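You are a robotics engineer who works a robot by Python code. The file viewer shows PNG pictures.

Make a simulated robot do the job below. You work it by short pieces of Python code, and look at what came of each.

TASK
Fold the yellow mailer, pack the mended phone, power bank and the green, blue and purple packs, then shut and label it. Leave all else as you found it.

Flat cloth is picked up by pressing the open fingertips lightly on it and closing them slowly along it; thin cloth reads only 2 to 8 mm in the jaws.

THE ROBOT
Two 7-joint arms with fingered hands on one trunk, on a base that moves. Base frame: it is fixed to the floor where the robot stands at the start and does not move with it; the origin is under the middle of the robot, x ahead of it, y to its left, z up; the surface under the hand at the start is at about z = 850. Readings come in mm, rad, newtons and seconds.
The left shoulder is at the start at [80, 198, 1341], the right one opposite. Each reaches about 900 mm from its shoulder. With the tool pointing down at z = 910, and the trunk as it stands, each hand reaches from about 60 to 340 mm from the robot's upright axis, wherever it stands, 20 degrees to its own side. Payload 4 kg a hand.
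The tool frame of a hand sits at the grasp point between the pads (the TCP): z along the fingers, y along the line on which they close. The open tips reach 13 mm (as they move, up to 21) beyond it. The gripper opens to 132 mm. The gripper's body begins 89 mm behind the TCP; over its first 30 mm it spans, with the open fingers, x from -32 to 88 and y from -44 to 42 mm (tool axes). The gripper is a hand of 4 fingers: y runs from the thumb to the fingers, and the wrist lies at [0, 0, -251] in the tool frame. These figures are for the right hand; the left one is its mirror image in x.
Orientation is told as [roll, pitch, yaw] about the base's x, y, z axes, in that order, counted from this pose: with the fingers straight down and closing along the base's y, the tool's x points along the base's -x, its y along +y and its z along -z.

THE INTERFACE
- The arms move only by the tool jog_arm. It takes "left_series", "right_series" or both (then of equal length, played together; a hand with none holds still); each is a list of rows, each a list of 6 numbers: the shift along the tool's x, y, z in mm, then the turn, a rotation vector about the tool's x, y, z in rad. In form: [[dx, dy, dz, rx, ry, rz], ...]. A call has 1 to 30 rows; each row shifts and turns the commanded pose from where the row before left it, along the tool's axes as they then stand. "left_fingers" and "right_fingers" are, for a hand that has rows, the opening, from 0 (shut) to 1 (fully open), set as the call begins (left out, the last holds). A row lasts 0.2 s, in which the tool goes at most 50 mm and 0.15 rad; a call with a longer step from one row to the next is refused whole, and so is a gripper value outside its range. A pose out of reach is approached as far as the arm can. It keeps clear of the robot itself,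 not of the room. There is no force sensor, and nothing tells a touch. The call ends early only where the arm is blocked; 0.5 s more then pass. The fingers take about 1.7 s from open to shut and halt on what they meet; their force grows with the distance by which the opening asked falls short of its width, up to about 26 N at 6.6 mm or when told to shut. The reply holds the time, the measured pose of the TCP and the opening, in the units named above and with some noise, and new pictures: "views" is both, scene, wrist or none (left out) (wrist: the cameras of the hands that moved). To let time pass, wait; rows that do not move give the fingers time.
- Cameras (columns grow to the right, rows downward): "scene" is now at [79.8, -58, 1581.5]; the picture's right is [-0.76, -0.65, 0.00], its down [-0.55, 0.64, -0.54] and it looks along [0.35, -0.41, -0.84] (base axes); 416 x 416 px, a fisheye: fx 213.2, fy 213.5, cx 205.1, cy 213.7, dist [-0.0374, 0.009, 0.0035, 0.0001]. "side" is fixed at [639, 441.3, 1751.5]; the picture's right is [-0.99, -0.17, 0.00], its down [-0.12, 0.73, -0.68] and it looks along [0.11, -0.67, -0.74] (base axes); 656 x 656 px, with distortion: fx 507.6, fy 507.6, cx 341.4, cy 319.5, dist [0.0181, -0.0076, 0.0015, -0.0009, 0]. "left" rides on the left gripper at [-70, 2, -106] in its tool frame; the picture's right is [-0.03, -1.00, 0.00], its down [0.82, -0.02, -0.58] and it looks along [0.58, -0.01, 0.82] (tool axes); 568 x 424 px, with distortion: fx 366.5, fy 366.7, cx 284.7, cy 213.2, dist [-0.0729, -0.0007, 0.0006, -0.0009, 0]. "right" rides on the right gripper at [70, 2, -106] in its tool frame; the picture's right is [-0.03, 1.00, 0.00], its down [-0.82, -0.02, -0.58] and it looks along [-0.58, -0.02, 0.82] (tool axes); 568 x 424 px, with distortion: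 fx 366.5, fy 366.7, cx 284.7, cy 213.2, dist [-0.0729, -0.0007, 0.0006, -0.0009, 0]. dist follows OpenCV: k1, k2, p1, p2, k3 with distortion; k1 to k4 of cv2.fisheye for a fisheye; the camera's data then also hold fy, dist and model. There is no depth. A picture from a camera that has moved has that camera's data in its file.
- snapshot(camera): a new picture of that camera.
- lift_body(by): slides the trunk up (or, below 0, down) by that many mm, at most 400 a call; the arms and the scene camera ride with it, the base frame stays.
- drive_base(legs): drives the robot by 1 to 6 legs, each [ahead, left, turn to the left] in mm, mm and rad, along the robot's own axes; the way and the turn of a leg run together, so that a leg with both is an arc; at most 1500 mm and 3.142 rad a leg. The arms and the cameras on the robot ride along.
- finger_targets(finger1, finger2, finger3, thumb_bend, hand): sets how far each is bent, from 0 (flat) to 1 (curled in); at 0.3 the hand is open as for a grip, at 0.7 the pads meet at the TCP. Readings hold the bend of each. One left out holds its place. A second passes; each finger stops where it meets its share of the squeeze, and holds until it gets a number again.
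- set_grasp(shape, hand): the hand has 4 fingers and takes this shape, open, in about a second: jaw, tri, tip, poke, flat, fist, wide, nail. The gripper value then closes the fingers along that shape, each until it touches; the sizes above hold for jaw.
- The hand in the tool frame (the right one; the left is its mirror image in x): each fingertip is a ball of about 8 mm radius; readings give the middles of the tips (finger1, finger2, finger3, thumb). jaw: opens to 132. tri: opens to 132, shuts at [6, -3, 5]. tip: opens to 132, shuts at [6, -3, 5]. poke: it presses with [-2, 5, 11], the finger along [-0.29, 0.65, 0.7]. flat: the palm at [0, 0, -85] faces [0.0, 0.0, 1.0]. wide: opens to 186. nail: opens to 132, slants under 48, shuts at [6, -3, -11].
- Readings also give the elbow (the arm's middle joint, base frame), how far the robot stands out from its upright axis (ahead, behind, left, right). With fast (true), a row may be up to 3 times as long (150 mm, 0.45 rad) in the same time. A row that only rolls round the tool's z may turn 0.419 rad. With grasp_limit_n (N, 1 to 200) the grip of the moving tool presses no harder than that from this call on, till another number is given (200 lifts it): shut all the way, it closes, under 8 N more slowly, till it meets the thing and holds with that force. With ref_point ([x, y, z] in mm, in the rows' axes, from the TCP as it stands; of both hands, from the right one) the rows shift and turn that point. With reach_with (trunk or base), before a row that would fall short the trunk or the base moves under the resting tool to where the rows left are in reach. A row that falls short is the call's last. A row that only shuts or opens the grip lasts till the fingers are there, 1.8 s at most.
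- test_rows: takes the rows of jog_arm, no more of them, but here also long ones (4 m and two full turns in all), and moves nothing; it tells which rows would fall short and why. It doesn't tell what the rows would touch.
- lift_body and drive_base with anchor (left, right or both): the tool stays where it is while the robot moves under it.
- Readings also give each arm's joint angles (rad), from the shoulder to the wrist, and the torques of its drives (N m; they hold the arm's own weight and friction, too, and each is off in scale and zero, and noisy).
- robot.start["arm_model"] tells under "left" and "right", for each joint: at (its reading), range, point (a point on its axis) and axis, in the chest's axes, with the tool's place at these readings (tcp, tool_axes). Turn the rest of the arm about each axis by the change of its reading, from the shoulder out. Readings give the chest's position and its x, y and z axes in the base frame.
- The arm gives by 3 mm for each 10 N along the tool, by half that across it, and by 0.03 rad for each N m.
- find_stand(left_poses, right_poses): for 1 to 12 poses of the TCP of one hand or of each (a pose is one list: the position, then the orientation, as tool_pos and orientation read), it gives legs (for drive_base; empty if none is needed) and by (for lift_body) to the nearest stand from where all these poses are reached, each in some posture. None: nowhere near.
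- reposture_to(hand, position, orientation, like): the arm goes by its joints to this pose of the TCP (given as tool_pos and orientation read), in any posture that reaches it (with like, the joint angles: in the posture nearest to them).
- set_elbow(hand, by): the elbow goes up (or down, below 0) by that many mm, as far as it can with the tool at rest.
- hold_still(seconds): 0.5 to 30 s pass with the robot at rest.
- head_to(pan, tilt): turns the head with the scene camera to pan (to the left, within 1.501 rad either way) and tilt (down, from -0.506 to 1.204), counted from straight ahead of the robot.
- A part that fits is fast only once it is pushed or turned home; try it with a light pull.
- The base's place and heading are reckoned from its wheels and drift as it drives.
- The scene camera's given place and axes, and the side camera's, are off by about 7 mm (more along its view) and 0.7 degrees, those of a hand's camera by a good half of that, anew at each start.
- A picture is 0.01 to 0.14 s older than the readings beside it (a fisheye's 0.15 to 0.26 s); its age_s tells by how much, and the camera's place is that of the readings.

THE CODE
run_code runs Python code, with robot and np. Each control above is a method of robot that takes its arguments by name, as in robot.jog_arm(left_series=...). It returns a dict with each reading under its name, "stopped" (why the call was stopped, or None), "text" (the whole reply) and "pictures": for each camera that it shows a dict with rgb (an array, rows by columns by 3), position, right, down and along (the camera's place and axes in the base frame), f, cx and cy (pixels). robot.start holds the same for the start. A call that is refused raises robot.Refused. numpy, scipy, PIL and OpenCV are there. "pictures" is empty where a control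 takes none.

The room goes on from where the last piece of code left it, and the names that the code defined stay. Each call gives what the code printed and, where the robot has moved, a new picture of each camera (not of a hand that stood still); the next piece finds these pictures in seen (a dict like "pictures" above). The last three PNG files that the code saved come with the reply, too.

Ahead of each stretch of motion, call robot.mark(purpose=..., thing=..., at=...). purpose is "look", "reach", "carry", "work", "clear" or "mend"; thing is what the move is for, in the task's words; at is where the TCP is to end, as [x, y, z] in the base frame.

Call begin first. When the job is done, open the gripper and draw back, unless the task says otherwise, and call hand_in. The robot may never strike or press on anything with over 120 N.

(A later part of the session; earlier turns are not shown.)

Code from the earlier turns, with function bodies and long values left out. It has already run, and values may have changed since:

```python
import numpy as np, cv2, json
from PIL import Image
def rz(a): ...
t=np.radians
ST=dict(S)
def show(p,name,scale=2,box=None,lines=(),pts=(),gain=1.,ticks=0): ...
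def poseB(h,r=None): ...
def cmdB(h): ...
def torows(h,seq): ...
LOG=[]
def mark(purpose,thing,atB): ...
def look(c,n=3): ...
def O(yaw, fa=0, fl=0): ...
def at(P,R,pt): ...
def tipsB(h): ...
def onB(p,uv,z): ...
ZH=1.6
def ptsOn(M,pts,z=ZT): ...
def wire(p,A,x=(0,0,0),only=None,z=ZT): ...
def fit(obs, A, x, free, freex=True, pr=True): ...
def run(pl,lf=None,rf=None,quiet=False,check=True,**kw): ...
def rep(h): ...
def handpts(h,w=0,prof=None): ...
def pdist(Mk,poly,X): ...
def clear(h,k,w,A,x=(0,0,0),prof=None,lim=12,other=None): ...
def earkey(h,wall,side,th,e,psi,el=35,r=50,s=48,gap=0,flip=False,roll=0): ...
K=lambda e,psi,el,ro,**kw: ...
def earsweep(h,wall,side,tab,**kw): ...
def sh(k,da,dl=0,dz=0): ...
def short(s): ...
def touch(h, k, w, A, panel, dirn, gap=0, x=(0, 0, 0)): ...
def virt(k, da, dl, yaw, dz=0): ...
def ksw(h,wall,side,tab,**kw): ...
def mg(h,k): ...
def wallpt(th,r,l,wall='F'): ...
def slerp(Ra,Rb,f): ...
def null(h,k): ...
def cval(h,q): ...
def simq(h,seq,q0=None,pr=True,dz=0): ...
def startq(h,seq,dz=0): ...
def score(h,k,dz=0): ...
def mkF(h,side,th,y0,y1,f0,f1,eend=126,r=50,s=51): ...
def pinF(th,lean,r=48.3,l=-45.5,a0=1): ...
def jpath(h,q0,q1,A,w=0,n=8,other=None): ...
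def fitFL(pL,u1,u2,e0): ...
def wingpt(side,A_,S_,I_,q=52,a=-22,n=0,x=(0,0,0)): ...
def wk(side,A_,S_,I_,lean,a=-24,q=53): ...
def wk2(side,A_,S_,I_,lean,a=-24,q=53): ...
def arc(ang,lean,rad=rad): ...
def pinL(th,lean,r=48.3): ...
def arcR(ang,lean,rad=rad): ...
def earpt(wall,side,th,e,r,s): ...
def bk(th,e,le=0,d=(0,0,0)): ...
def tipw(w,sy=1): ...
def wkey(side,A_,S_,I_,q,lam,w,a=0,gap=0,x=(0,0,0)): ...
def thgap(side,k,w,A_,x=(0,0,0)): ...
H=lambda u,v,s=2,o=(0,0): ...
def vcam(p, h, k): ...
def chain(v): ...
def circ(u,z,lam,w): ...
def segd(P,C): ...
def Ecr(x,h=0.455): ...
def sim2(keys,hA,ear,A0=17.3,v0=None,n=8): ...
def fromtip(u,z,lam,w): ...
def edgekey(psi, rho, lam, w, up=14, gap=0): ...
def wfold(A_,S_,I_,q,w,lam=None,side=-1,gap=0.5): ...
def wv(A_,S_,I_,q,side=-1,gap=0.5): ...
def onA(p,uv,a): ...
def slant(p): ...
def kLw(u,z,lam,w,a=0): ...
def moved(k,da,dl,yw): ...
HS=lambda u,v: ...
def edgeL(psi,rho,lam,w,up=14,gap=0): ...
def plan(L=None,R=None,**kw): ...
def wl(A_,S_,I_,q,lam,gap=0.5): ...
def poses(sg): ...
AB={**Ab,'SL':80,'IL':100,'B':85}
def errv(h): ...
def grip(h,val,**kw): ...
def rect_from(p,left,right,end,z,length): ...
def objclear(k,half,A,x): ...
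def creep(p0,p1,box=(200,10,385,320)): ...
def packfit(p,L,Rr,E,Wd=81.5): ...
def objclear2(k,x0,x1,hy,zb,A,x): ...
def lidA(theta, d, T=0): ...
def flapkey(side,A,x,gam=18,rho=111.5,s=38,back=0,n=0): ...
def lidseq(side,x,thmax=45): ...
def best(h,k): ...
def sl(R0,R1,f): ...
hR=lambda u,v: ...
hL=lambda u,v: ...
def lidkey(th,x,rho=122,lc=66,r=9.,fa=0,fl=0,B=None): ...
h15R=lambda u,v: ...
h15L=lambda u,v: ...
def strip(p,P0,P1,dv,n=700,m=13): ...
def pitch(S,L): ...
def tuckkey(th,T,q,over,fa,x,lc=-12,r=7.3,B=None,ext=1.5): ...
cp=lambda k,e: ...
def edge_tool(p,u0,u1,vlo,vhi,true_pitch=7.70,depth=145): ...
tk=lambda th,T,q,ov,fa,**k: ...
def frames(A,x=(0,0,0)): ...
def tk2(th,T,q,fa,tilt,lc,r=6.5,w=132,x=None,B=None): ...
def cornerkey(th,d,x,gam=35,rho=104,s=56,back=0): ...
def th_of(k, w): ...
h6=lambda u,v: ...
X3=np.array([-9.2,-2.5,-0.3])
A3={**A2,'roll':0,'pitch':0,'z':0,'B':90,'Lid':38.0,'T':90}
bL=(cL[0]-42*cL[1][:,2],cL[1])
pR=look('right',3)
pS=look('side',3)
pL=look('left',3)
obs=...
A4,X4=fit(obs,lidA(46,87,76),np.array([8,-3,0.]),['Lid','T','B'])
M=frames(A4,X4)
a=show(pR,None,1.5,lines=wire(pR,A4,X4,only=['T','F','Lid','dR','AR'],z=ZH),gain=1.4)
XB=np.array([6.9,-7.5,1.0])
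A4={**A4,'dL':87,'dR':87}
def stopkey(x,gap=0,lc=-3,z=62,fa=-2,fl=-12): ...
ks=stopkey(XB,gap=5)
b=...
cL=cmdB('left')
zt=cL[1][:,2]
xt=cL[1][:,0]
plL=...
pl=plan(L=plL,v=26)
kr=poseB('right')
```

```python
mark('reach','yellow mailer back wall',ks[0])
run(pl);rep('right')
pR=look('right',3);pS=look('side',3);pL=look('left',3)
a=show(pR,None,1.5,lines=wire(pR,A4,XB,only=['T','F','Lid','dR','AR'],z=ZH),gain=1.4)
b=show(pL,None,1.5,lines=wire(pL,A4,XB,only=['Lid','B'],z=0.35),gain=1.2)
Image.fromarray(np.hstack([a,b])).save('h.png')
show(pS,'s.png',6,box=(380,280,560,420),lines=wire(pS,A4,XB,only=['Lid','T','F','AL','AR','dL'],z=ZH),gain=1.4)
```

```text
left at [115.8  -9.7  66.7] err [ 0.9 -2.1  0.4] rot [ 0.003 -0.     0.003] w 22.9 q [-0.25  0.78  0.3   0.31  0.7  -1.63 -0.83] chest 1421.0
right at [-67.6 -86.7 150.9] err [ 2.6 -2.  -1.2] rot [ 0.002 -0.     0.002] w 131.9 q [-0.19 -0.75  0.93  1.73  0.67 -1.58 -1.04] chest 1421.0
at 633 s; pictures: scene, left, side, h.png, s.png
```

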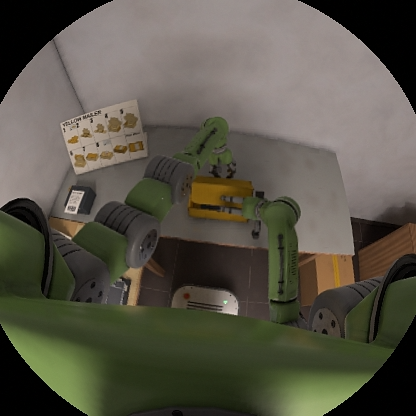

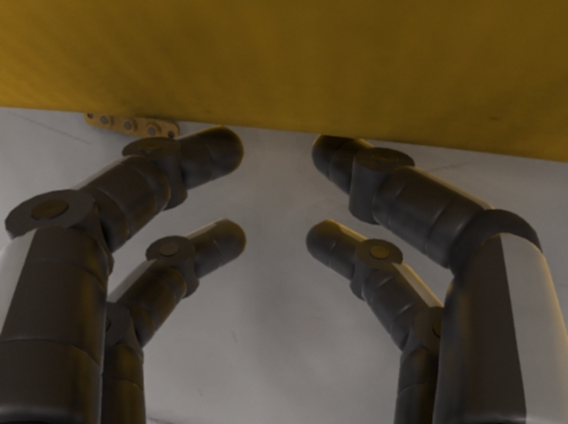

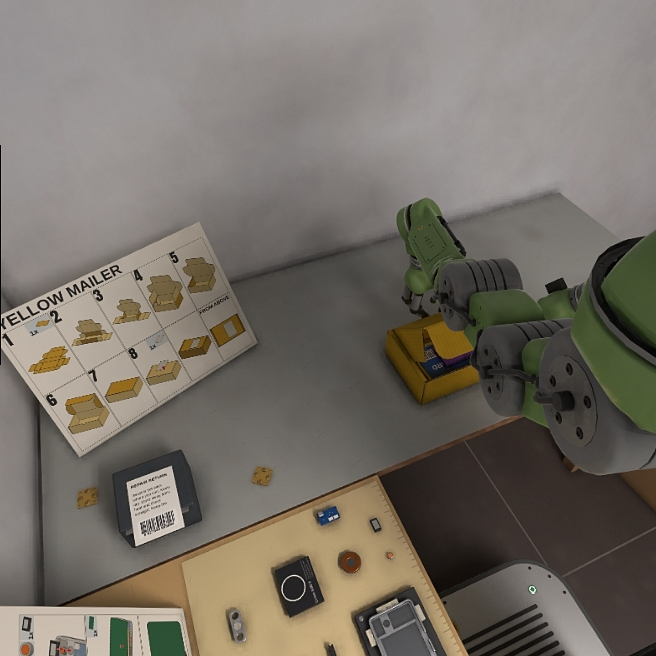

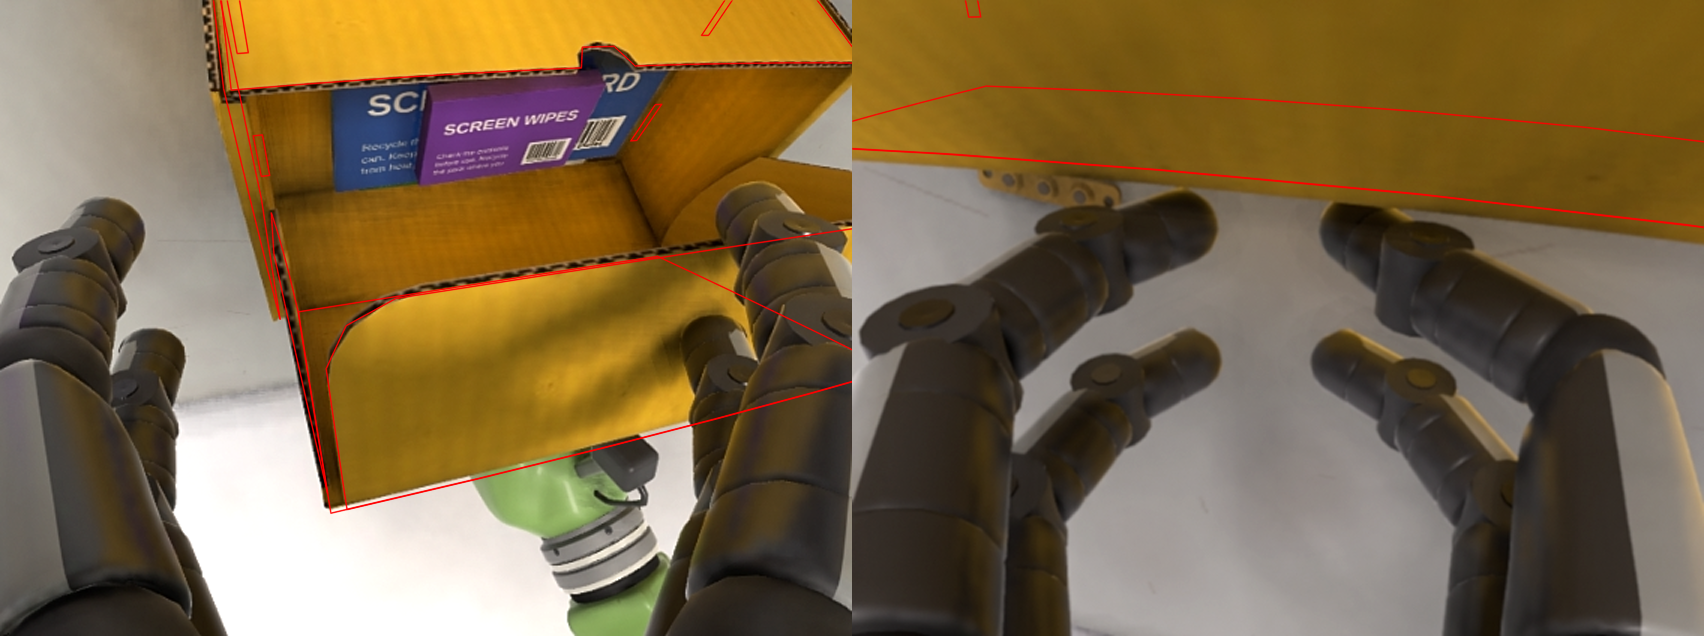

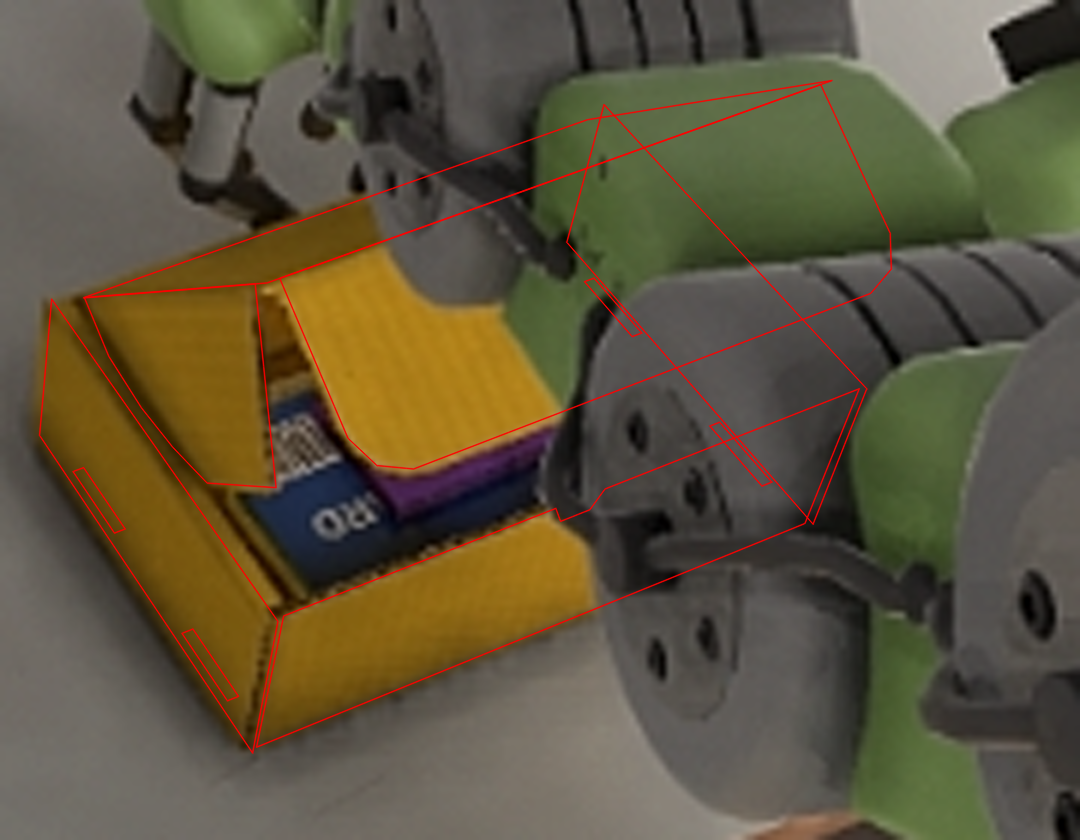

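```python
def ballP(th,T,q,x,B=90,lc=-6.2,r=5.0):
    A={**AB,'B':B,'Lid':th+90-B,'T':T,'dL':88,'dR':88};return (frames(A,x)['T']@np.array([300.5+q,lc,0.35-r,1]))[:3]
Ath=lambda th,T,B=90:{**AB,'B':B,'Lid':th+90-B,'T':T,'dL':88,'dR':88}
ball0=np.array(tipsB('right'))[1];M=frames(A4,XB);print((np.linalg.inv(M['T'])@np.r_[ball0,1]).round(1),ballP(43.2,76.6,45.6,XB).round(1),ball0.round(1))
X5=XB+[-0.5,0,0]
cR=cmdB('right');cL=cmdB('left')
st=[(44,89,44.3,4.2),(47,101,42.9,3.7),(52,108,41.7,3.4),(57,111.5,40.8,3.2)]
kRs=[(cR[0]+ballP(th,T,q,X5,r=r)-ball0,cR[1]) for th,T,q,r in st]
for s,k in zip(st,kRs):
    A=Ath(s[0],s[1]);print(s,k[0].round(1),clear('right',(k[0]+[2,-2,-1],k[1]),132,A,X5,lim=20),ptsOn(frames(A,(0,0,0))['T'],[(370.5,0)],0.35).round(1))
pl=plan(R=kRs,v=7);n=len(pl['right'])
pl['left']=[(cL[0]+np.array([-5.0,0,0])*min(1,(i+1)/2),cL[1]) for i in range(n)]
simq('right',pl['right'])
mark('work','yellow mailer tuck flap',kRs[-1][0])
run(pl)
A5=Ath(57,111.5)
pR=look('right',3);pS=look('side',3);pL=look('left',3)
a=show(pR,None,1.5,lines=wire(pR,A5,X5,only=['T','F','Lid','dR','AR'],z=ZH),gain=1.4)
b=show(pL,None,1.5,lines=wire(pL,A5,X5,only=['Lid','B'],z=0.35),gain=1.2)
Image.fromarray(np.hstack([a,b])).save('h.png')
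show(pS,'s.png',6,box=(380,280,560,420),lines=wire(pS,A5,X5,only=['Lid','T','F','AL','AR','dL'],z=ZH),gain=1.4)
```

```text
[345.4  -5.4  -6.4   1. ] [-62.2 -14.9 170.6] [-63.5 -14.1 173.1]
(44, 89, 44.3, 4.2) [-64.3 -85.4 139.1] T:f2.0 -4.4 [[-80.1   0.  139.5]]
(47, 101, 42.9, 3.7) [-60.7 -85.4 125.9] T:f2.0 -4.8 [[-71.7   0.  122. ]]
(52, 108, 41.7, 3.4) [-60.9 -85.4 112.1] T:f2.0 -5.0 [[-67.2   0.  105.4]]
(57, 111.5, 40.8, 3.2) [-62.4 -85.4  99.9] T:f2.0 -5.2, F:f1.0 19.6 [[-64.9   0.   91.7]]
right margin 0.41 0.43 0.43 0.43 0.43 0.43 0.43 0.43 0.43 0.42 
   body 138 139 139 139 139 139 139 139 139 138 
   end [-0.19 -0.73  0.91  1.58  0.6  -1.39 -1.15]
right at [-60.5 -86.6  99.4] err [ 1.9 -1.3 -0.5] rot [ 0.002 -0.003  0.008] w 131.9 q [-0.18 -0.69  0.82  1.64  0.62 -1.42 -1.15] chest 1421.1
left at [112.6  -7.7  66.4] err [ 2.7 -0.1  0.1] rot [ 0.003 -0.002  0.003] w 23.0 q [-0.25  0.73  0.35  0.33  0.71 -1.66 -0.82] chest 1421.1
at 636 s; pictures: scene, right, left, side, h.png, s.png
```

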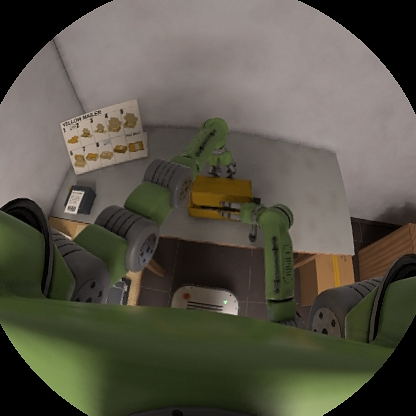

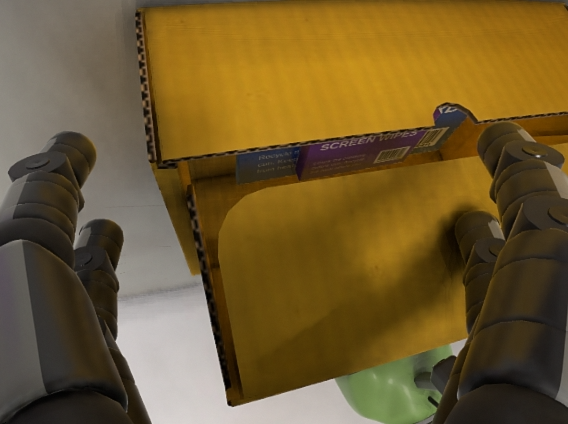

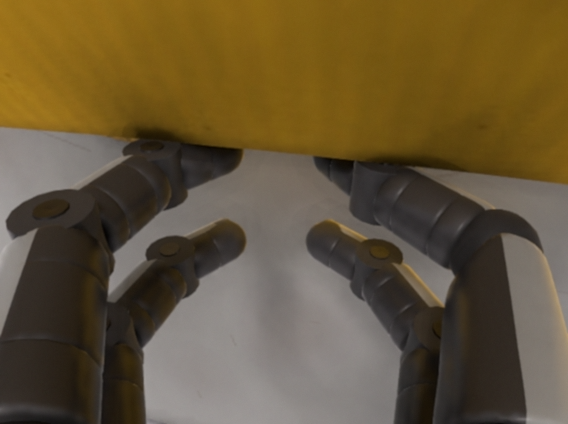

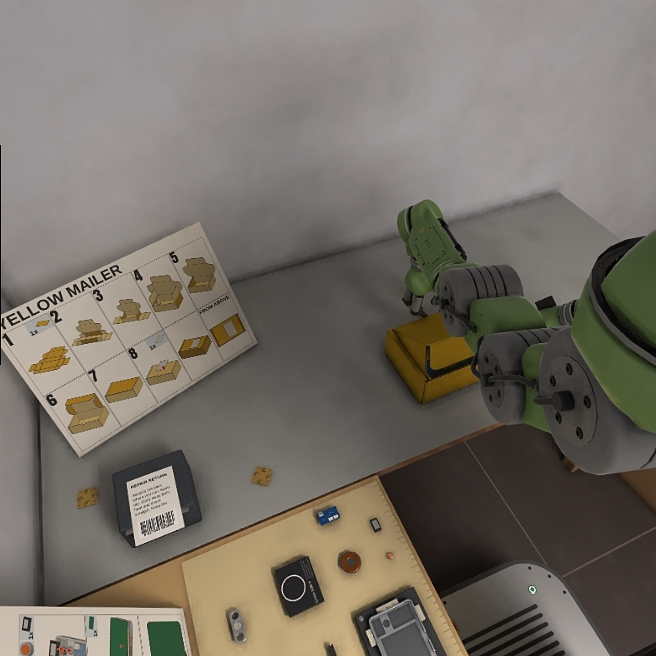

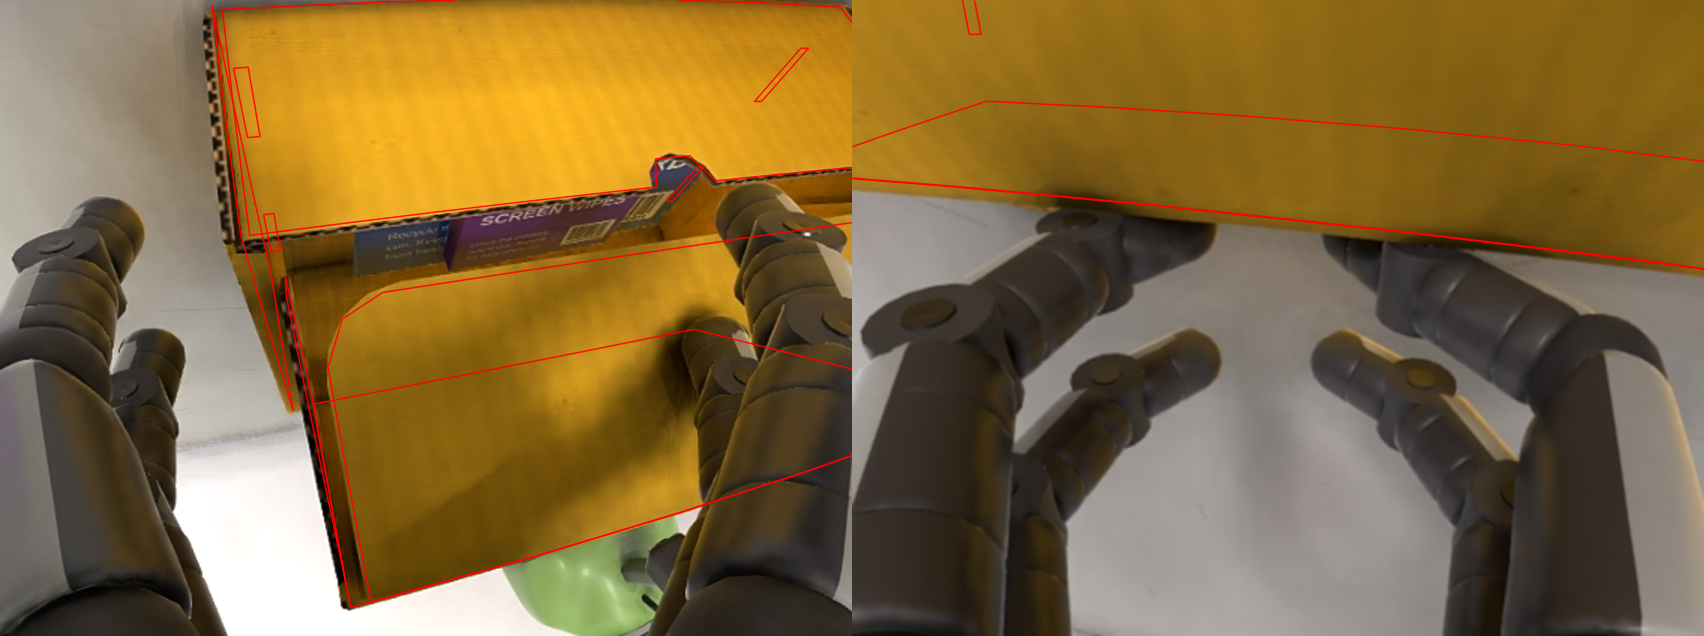

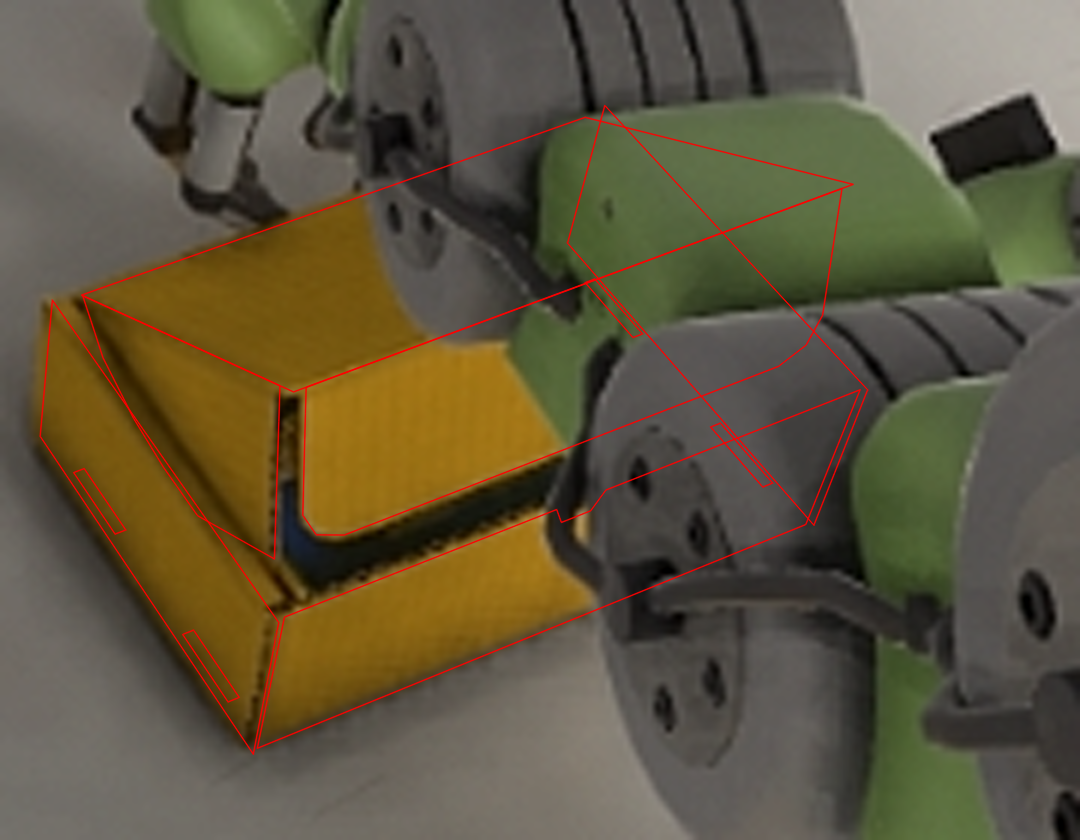

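```python
a=show(pS,None,12,box=(410,335,480,395),gain=1.7);Image.fromarray(a).save('s.png')
show(pR,'r.png',4,box=(140,120,400,420),gain=1.7)
for Lq in (370.5,372.5):
    obs=[(pS,'Lid',(303.5,109),h6(291,391)),(pS,'T',((Lq,-80),(Lq,80)),h6(350,543)),(pS,'T',((Lq,-80),(Lq,80)),h6(550,463)),(pS,'T',((310,104.4),(350,104.4)),h6(300,480)),
     (pS,'AL',(76.5,197),h6(46,302)),(pS,'AL',(-76.5,197),h6(274,614)),(pS,'F',((-153.3,-80),(-153.3,80)),h6(330,590)),(pS,'F',((-153.3,-80),(-153.3,80)),h6(530,513)),
     (pR,'Lid',(303.5,-109),h15R(346,608)),(pR,'T',((Lq,-80),(Lq,80)),h15R(420,281)),(pR,'T',((Lq,-80),(Lq,80)),h15R(700,238)),
     (pR,'F',((-153.3,-80),(-153.3,80)),h15R(260,240)),(pR,'F',((-153.3,-80),(-153.3,80)),h15R(630,195)),(pR,'F',((-153.3,-80),(-153.3,80)),h15R(840,172)),(pR,'AR',(76.5,-197),h15R(291,411)),(pR,'AR',(-76.5,-197),h15R(228,245))]
    A6,X6=fit(obs,Ath(57,110),X5,['Lid','T','F'])
    M=frames(A6,(0,0,0));print('edge outer',ptsOn(M['T'],[(Lq,0)],0.35).round(1),'front inner top',ptsOn(M['F'],[(-153.3,50)],2.85).round(1))
```

```text
x [ 7.  -9.8  1.3] {'Lid': 56.9, 'T': 104.0, 'F': 90.4} res [ 1.6  0.1  0.9  1.   2.6  2.7 -0.4  2.1  0.1  0.4 -0.  -5.3 -1.4 -1.4
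 -1.7 -0.5  0.4  0.1  0.5 -0.4  5.6 -2. ]
edge outer [[-73.7   0.   94.7]] front inner top [[-74.7  50.   78.4]]
x [ 7.4 -9.8  1.3] {'Lid': 56.6, 'T': 107.1, 'F': 90.0} res [ 1.4 -0.4  0.   0.1  2.   2.6 -0.5  2.  -0.1  0.5 -0.  -5.   0.3 -0.2
 -0.7 -0.6  0.4  0.2  0.7 -0.3  5.7 -1.1]
edge outer [[-70.6   0.   92.3]] front inner top [[-75.2  50.   78.4]]
at 636 s; pictures: s.png, r.png
```

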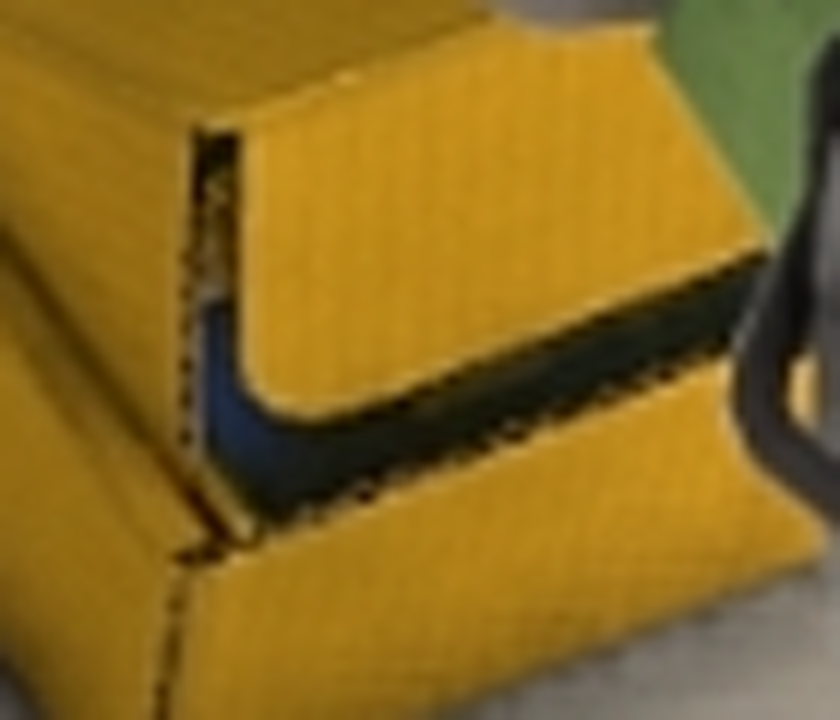

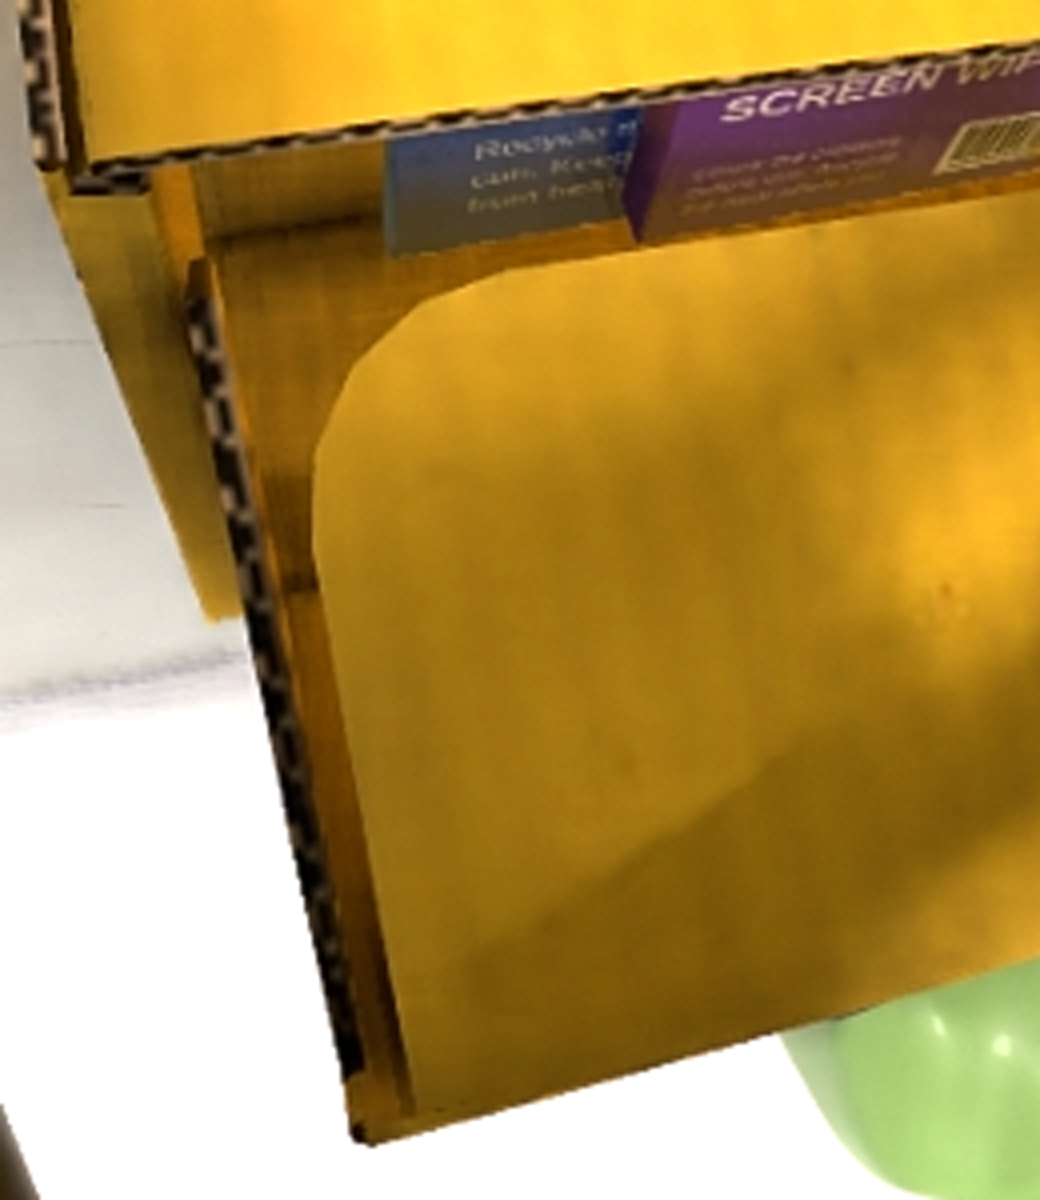

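```python
X6=np.array([7.4,-9.0,1.3]);cR=cmdB('right')
b0=ballP(56.7,108,40.8,X6,r=4)
st=[(58.5,110.5,40.4),(62,111,40),(66,109,39.7),(70,105.5,39.6)]
kRs=[(cR[0]+ballP(th,T,q,X6,r=4)-b0,cR[1]) for th,T,q in st]
e=poseB('right')[0]-cR[0]
for s,k in zip(st,kRs):
    A=Ath(s[0],s[1]);print(s,(k[0]-cR[0]).round(1),clear('right',(k[0]+e,k[1]),132,A,X6,lim=25),ptsOn(frames(A,(0,0,0))['T'],[(372.5,0)],0.35).round(1))
mark('work','yellow mailer tuck flap',kRs[-1][0])
run(plan(R=kRs,v=6));rep('left')
A5=Ath(70,105.5)
pR=look('right',3);pS=look('side',3)
show(pR,'r.png',2,lines=wire(pR,A5,X6,only=['T','F','Lid'],z=ZH),gain=1.4)
show(pS,'s.png',6,box=(380,280,560,420),gain=1.4)
```

```text
(58.5, 110.5, 40.4) [ 0.4  0.  -4.7] T:f2.0 -6.4, F:f1.0 17.2, AR:th.0.5 17.7, SR:f3.0 19.0, Lid:f2.1.25 19.4, eFR:th.0.5 19.5, dR:f3.1.25 24.3 [[-66.8   0.   86.3]]
(62, 111, 40) [ -1.3  -0.  -13.1] T:f2.0 -6.3, F:f1.0 13.1, Lid:f2.1.25 17.3, AR:f3.0.25 17.4, SR:f3.0.25 18.6, eFR:f3.0 19.3, dR:f3.1.25 24.2 [[-66.4   0.   77.4]]
(66, 109, 39.7) [ -4.6  -0.1 -22.5] T:f2.0 -6.3, F:f1.0 13.3, Lid:f2.1.25 16.2, AR:f3.0.5 17.1, SR:f3.0.75 18.4, eFR:f3.0.5 19.0, dR:f3.1.25 24.5, IR:th.0 24.8 [[-68.5   0.   67.7]]
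(70, 105.5, 39.6) [ -8.1  -0.2 -32.3] T:f2.0 -6.2, F:f2.0 5.0, Lid:f2.1.25 15.9, AR:f3.1.25 16.2, SR:f3.1.25 17.2, eFR:f3.1 18.8, IR:f3.1.25 24.0 [[-71.8   0.   57.9]]
right at [-68.7 -86.9  68.6] err [ 1.8 -1.4  0.9] rot [-0.001 -0.003  0.002] w 131.8 q [-0.19 -0.68  0.76  1.6   0.58 -1.3  -1.2 ] chest 1421.1
left at [112.7  -7.9  66. ] err [ 2.9 -0.3 -0.3] rot [ 0.003 -0.     0.003] w 23.6 q [-0.25  0.73  0.35  0.33  0.71 -1.66 -0.82] chest 1421.1
at 638 s; pictures: scene, right, side, r.png, s.png
```

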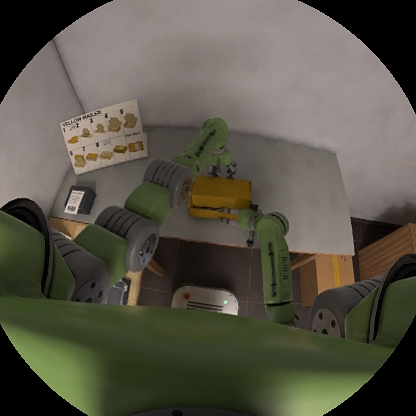

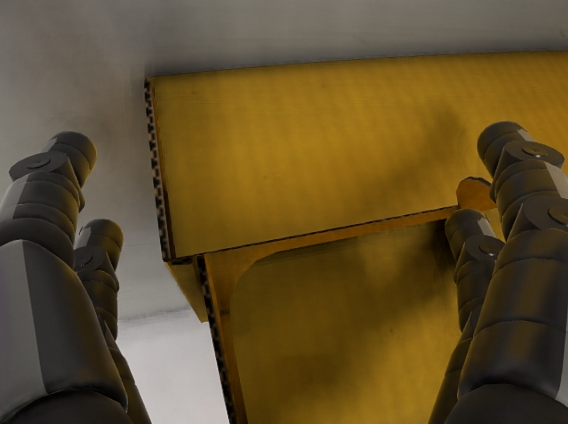

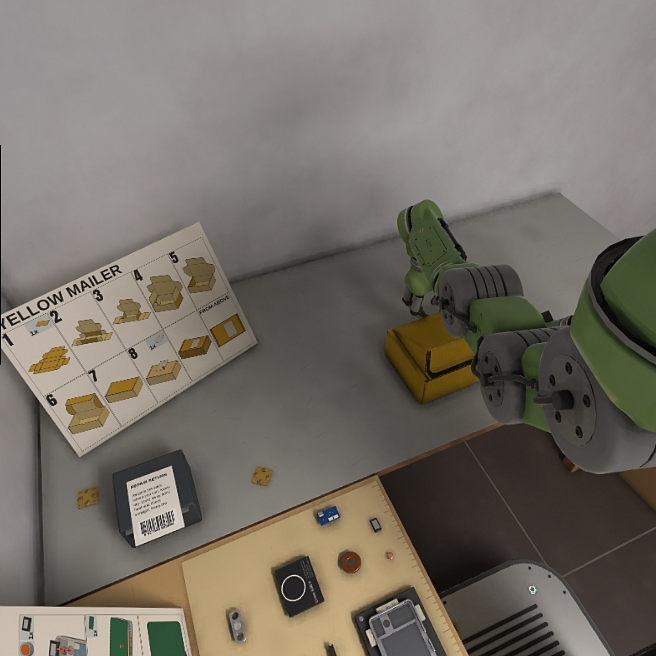

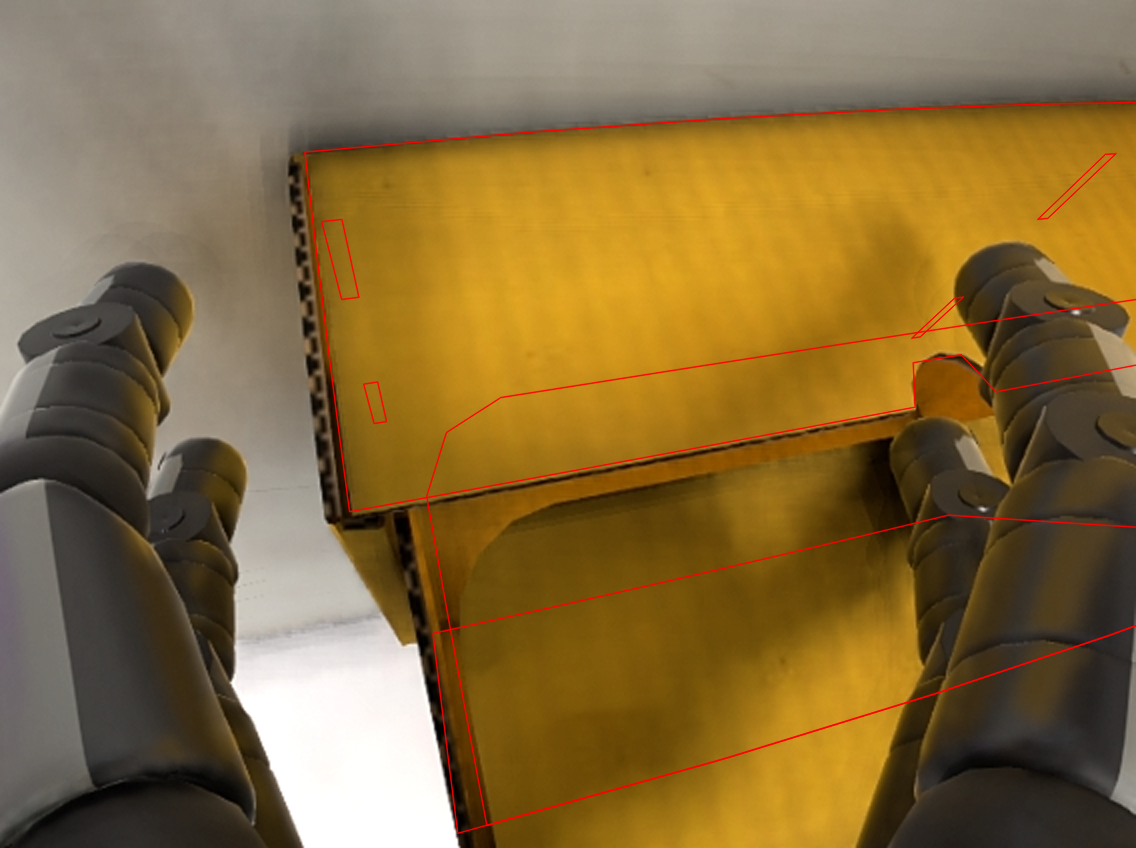

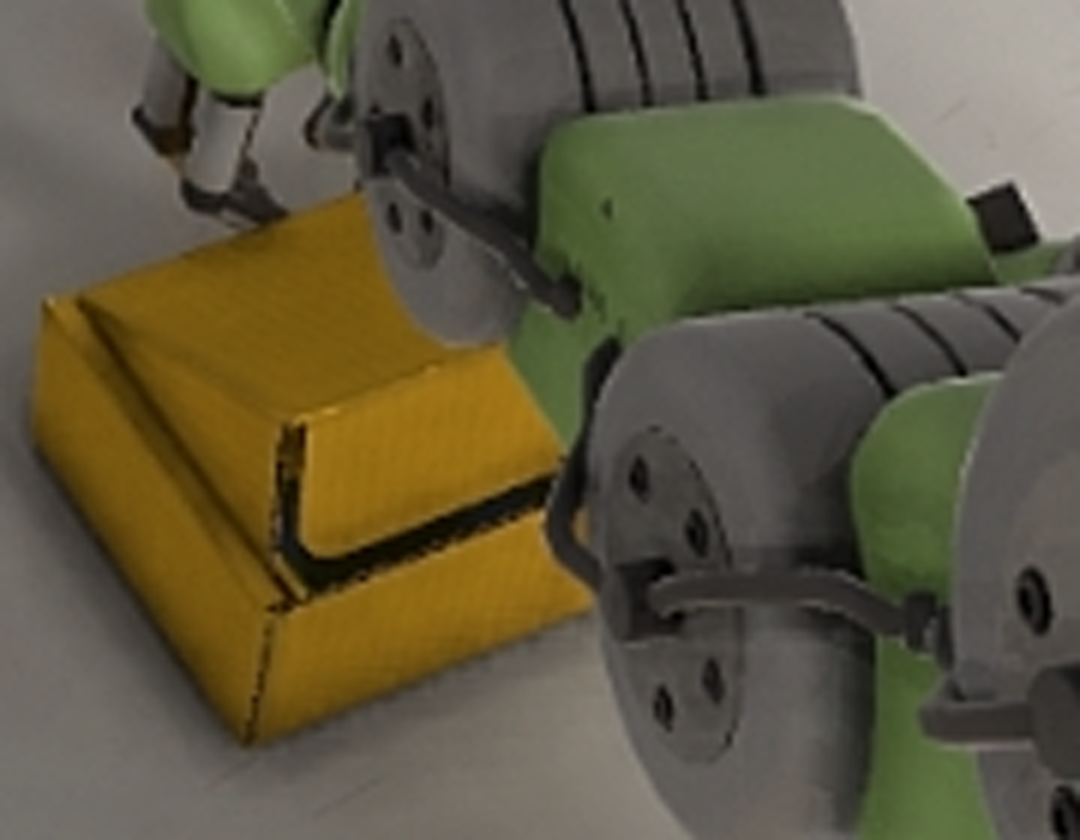

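```python
h2=lambda u,v:np.array(H(u,v,2))
Lq=372.5
obs=[(pS,'Lid',(303.5,109),h6(292,419)),(pS,'T',((Lq,-80),(Lq,80)),h6(350,556)),(pS,'T',((Lq,-80),(Lq,80)),h6(550,477)),
     (pS,'AL',(76.5,197),h6(46,302)),(pS,'AL',(-76.5,197),h6(272,612)),(pS,'F',((-153.3,-80),(-153.3,80)),h6(330,586)),(pS,'F',((-153.3,-80),(-153.3,80)),h6(530,508)),
     (pR,'T',((Lq,-80),(Lq,80)),h2(560,507)),(pR,'T',((Lq,-80),(Lq,80)),h2(880,440)),
     (pR,'F',((-153.3,-80),(-153.3,80)),h2(370,511)),(pR,'F',((-153.3,-80),(-153.3,80)),h2(900,412)),(pR,'AR',(76.5,-197),h2(404,644)),(pR,'AR',(-76.5,-197),h2(331,522)),(pR,'AR',(-76.5,-119.5),h2(296,157))]
A6,X6n=fit(obs,Ath(60,110),X6,['Lid','T','F'])
M=frames(A6,(0,0,0));print('edge outer',ptsOn(M['T'],[(Lq,0)],0.35).round(1),'front inner top',ptsOn(M['F'],[(-153.3,50)],2.85).round(1))
M=frames(A6,X6n);print('R tips in T',(np.linalg.inv(M['T'])@np.c_[tipsB('right'),np.ones(4)].T).T[:2,:3].round(1)-[300.5,0,0], np.round(tipsB('right'),1)[1])
for r in LOG[-4:]: print(r['right_joint torques'],r['right_fingertips'][1],r['left_joint torques'])
show(pS,'s.png',12,box=(410,335,480,395),gain=1.7)
show(pR,'r.png',5,box=(150,190,400,400),gain=2.0)
show(pR,'n.png',8,box=(420,160,530,290),gain=2.2)
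```

```text
x [  9.1 -10.9   1.2] {'Lid': 60.6, 'T': 107.3, 'F': 89.3} res [ 2.1 -0.8 -0.  -0.   2.7 -1.3  2.3 -0.6  0.7  0.4  0.9 -1.  -0.2 -0.4
 -0.1 -0.6  3.  -0.7 -2.4  0.8]
edge outer [[-70.9   0.   81.8]] front inner top [[-76.2  50.   78.4]]
R tips in T [[ 89.1  -1.5 -29.8]
 [ 65.1  -4.9  -2.4]] [-62.9 -17.4  89.1]
[-0.48, 4.32, 8.16, 4.79, 0.47, 0.42, 0.04] [-17.2, 72.8, 6.1] [-1.7, 0.5, 8.24, 7.28, -0.27, 0.14, -0.14]
[0.86, 4.46, 8.18, 4.47, -0.26, 0.29, 0.14] [-17.8, 73.8, 4.3] [-1.26, 13.37, 13.7, 6.3, 0.38, 0.23, -0.06]
[1.88, 4.6, 8.46, 5.29, -0.07, 0.61, 0.2] [-17.6, 75.0, 5.3] [-2.35, 11.84, 13.03, 5.95, 0.71, -0.21, -0.07]
[0.19, 4.99, 8.85, 5.61, 0.26, 0.69, 0.22] [-18.4, 70.2, 5.6] [-2.43, 11.86, 12.95, 5.92, 0.75, -0.13, -0.08]
at 638 s; pictures: s.png, r.png, n.png
```

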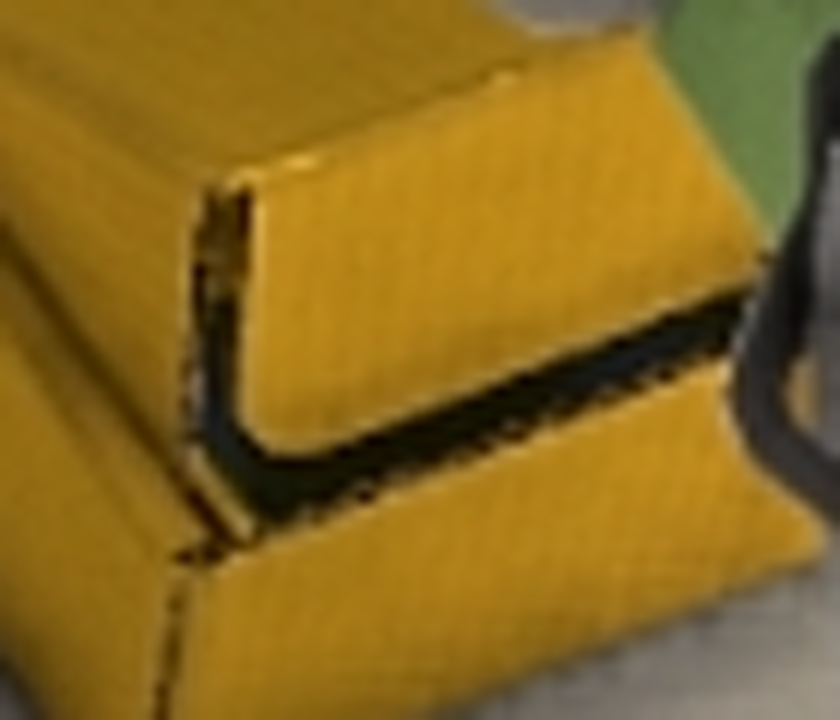

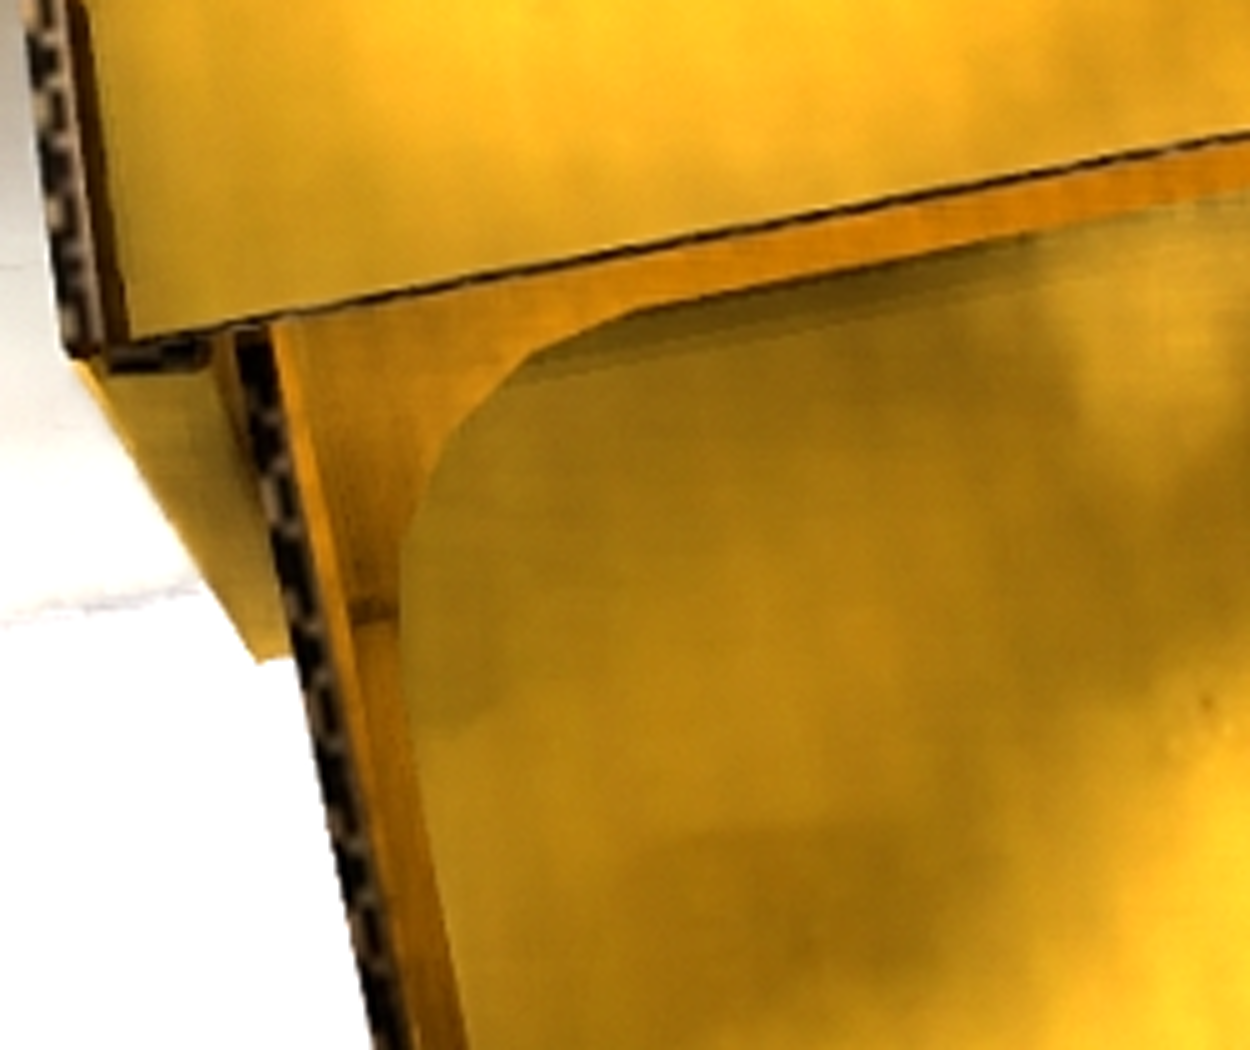

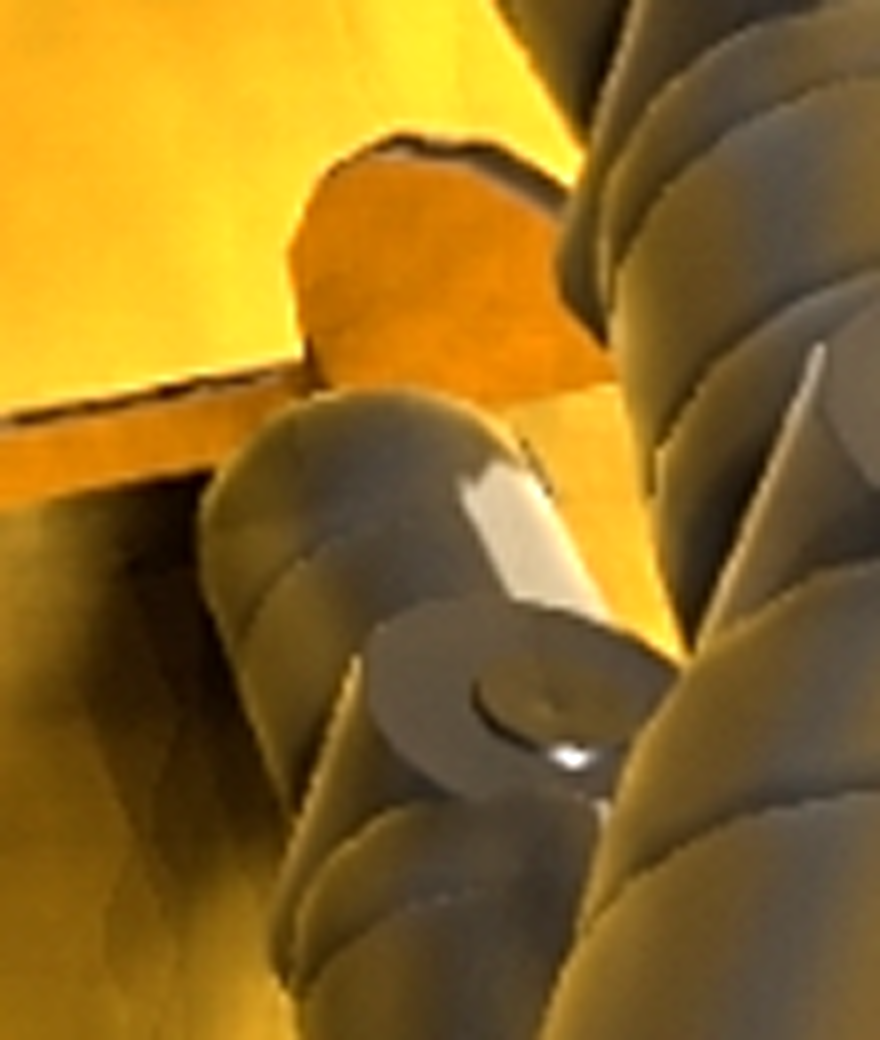

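```python
pL=look('left',3);g=pL['rgb'].astype(float);yel=(g[...,0]-g[...,2])
for u in (20,60,100,270,290,480,540):
    col=yel[110:200,u];v=110+np.where(col>0.5*col[:10].mean())[0].max()+0.5;print(u,v,onB(pL,(u,v),79.3)[0].round(1))
tl=np.array(tipsB('left'));print(tl.round(1));print(poseB('left')[0]-cmdB('left')[0])
```

```text
20 128.5 [ 88.  -91.5  79.3]
60 131.5 [ 87.5 -75.7  79.3]
100 135.5 [ 87.3 -61.2  79.3]
270 150.5 [85.7 -8.6 79.3]
290 152.5 [85.5 -3.1 79.3]
480 172.5 [84.1 45.5 79.3]
540 180.5 [84.  60.4 79.3]
[[ 95.7 -27.9  65.5]
 [131.5 -26.5  64.1]
 [129.9  10.2  56.8]
 [ 92.4   8.8  57.8]]
[ 2.85288558 -0.27674021 -0.27340774]
at 638 s; pictures: none, as the robot has not moved
```

```python
E=np.array([85.2,79.6]);eL=np.array([2.,-0.5,0.])
def onlid(rho,th,r): return E+rho*np.array([-np.sin(t(th)),np.cos(t(th))])+r*np.array([np.cos(t(th)),np.sin(t(th))])
cL=cmdB('left');RL=rz(t(1.3))@O(180,-2,-4)
tp=np.array([-18,-19.5,5.])
print((cL[0]+eL+cL[1]@tp).round(1))
def lk(az,Rr,l=6): return at(np.array([az[0],l,az[1]])-eL,Rr,tp)
keys=[lk((91.5,76),sl(cL[1],RL,0.8),8),lk((90.4,84),RL),lk(onlid(3,61,7.5),RL),lk(onlid(30,62,7.5),RL),lk(onlid(55,64.5,7.5),RL),lk(onlid(80,67.5,7.5),RL)]
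pl=plan(L=keys,v=10);print(len(pl['left']))
kr=poseB('right')
for kl in pl['left'][::2]+[pl['left'][-1]]: print(kl[0].round(1),clear('left',(kl[0]+eL,kl[1]),22,Ath(60.6,108),np.array([7.8,-9.5,1.4]),lim=5,other=(kr,132)))
mark('work','yellow mailer lid',keys[-1][0])
run(pl);rep('right')
pR=look('right',3);pS=look('side',3)
show(pR,'r.png',2,gain=1.5)
show(pS,'s.png',6,box=(380,280,560,420),gain=1.4)
```

```text
[93.3  9.6 57.9]
13
[109.6  -7.9  69.2] B:th.1 -1.0, Lid:th.1 -0.3
[107.6 -11.6  86.8] B:th.0 -1.8, Lid:th.0 -1.5
[ 94.3 -12.2  98.6] Lid:th.0 0.3
[ 77.2 -12.2 106.8] Lid:th.0 -0.9
[ 59.8 -12.2 114.2] Lid:th.0 -3.0
[ 41.8 -12.2 120. ] Lid:th.0 -6.7
[ 30.8 -12.2 122.9] Lid:th.0 -8.0
[ 30.8 -12.2 122.9] Lid:th.0 -8.0
left at [ 33.2 -13.3 125.4] err [ 2.4 -1.1  2.5] rot [ 0.004  0.    -0.006] w 22.1 q [-0.36  0.22  0.99  0.47  0.78 -2.08 -0.46] chest 1420.9
right at [-68.8 -87.8  62.2] err [ 1.7 -2.2 -5.5] rot [-0.01  -0.001  0.004] w 131.8 q [-0.2  -0.67  0.76  1.6   0.57 -1.3  -1.2 ] chest 1420.9
at 641 s; pictures: scene, left, side, r.png, s.png
```

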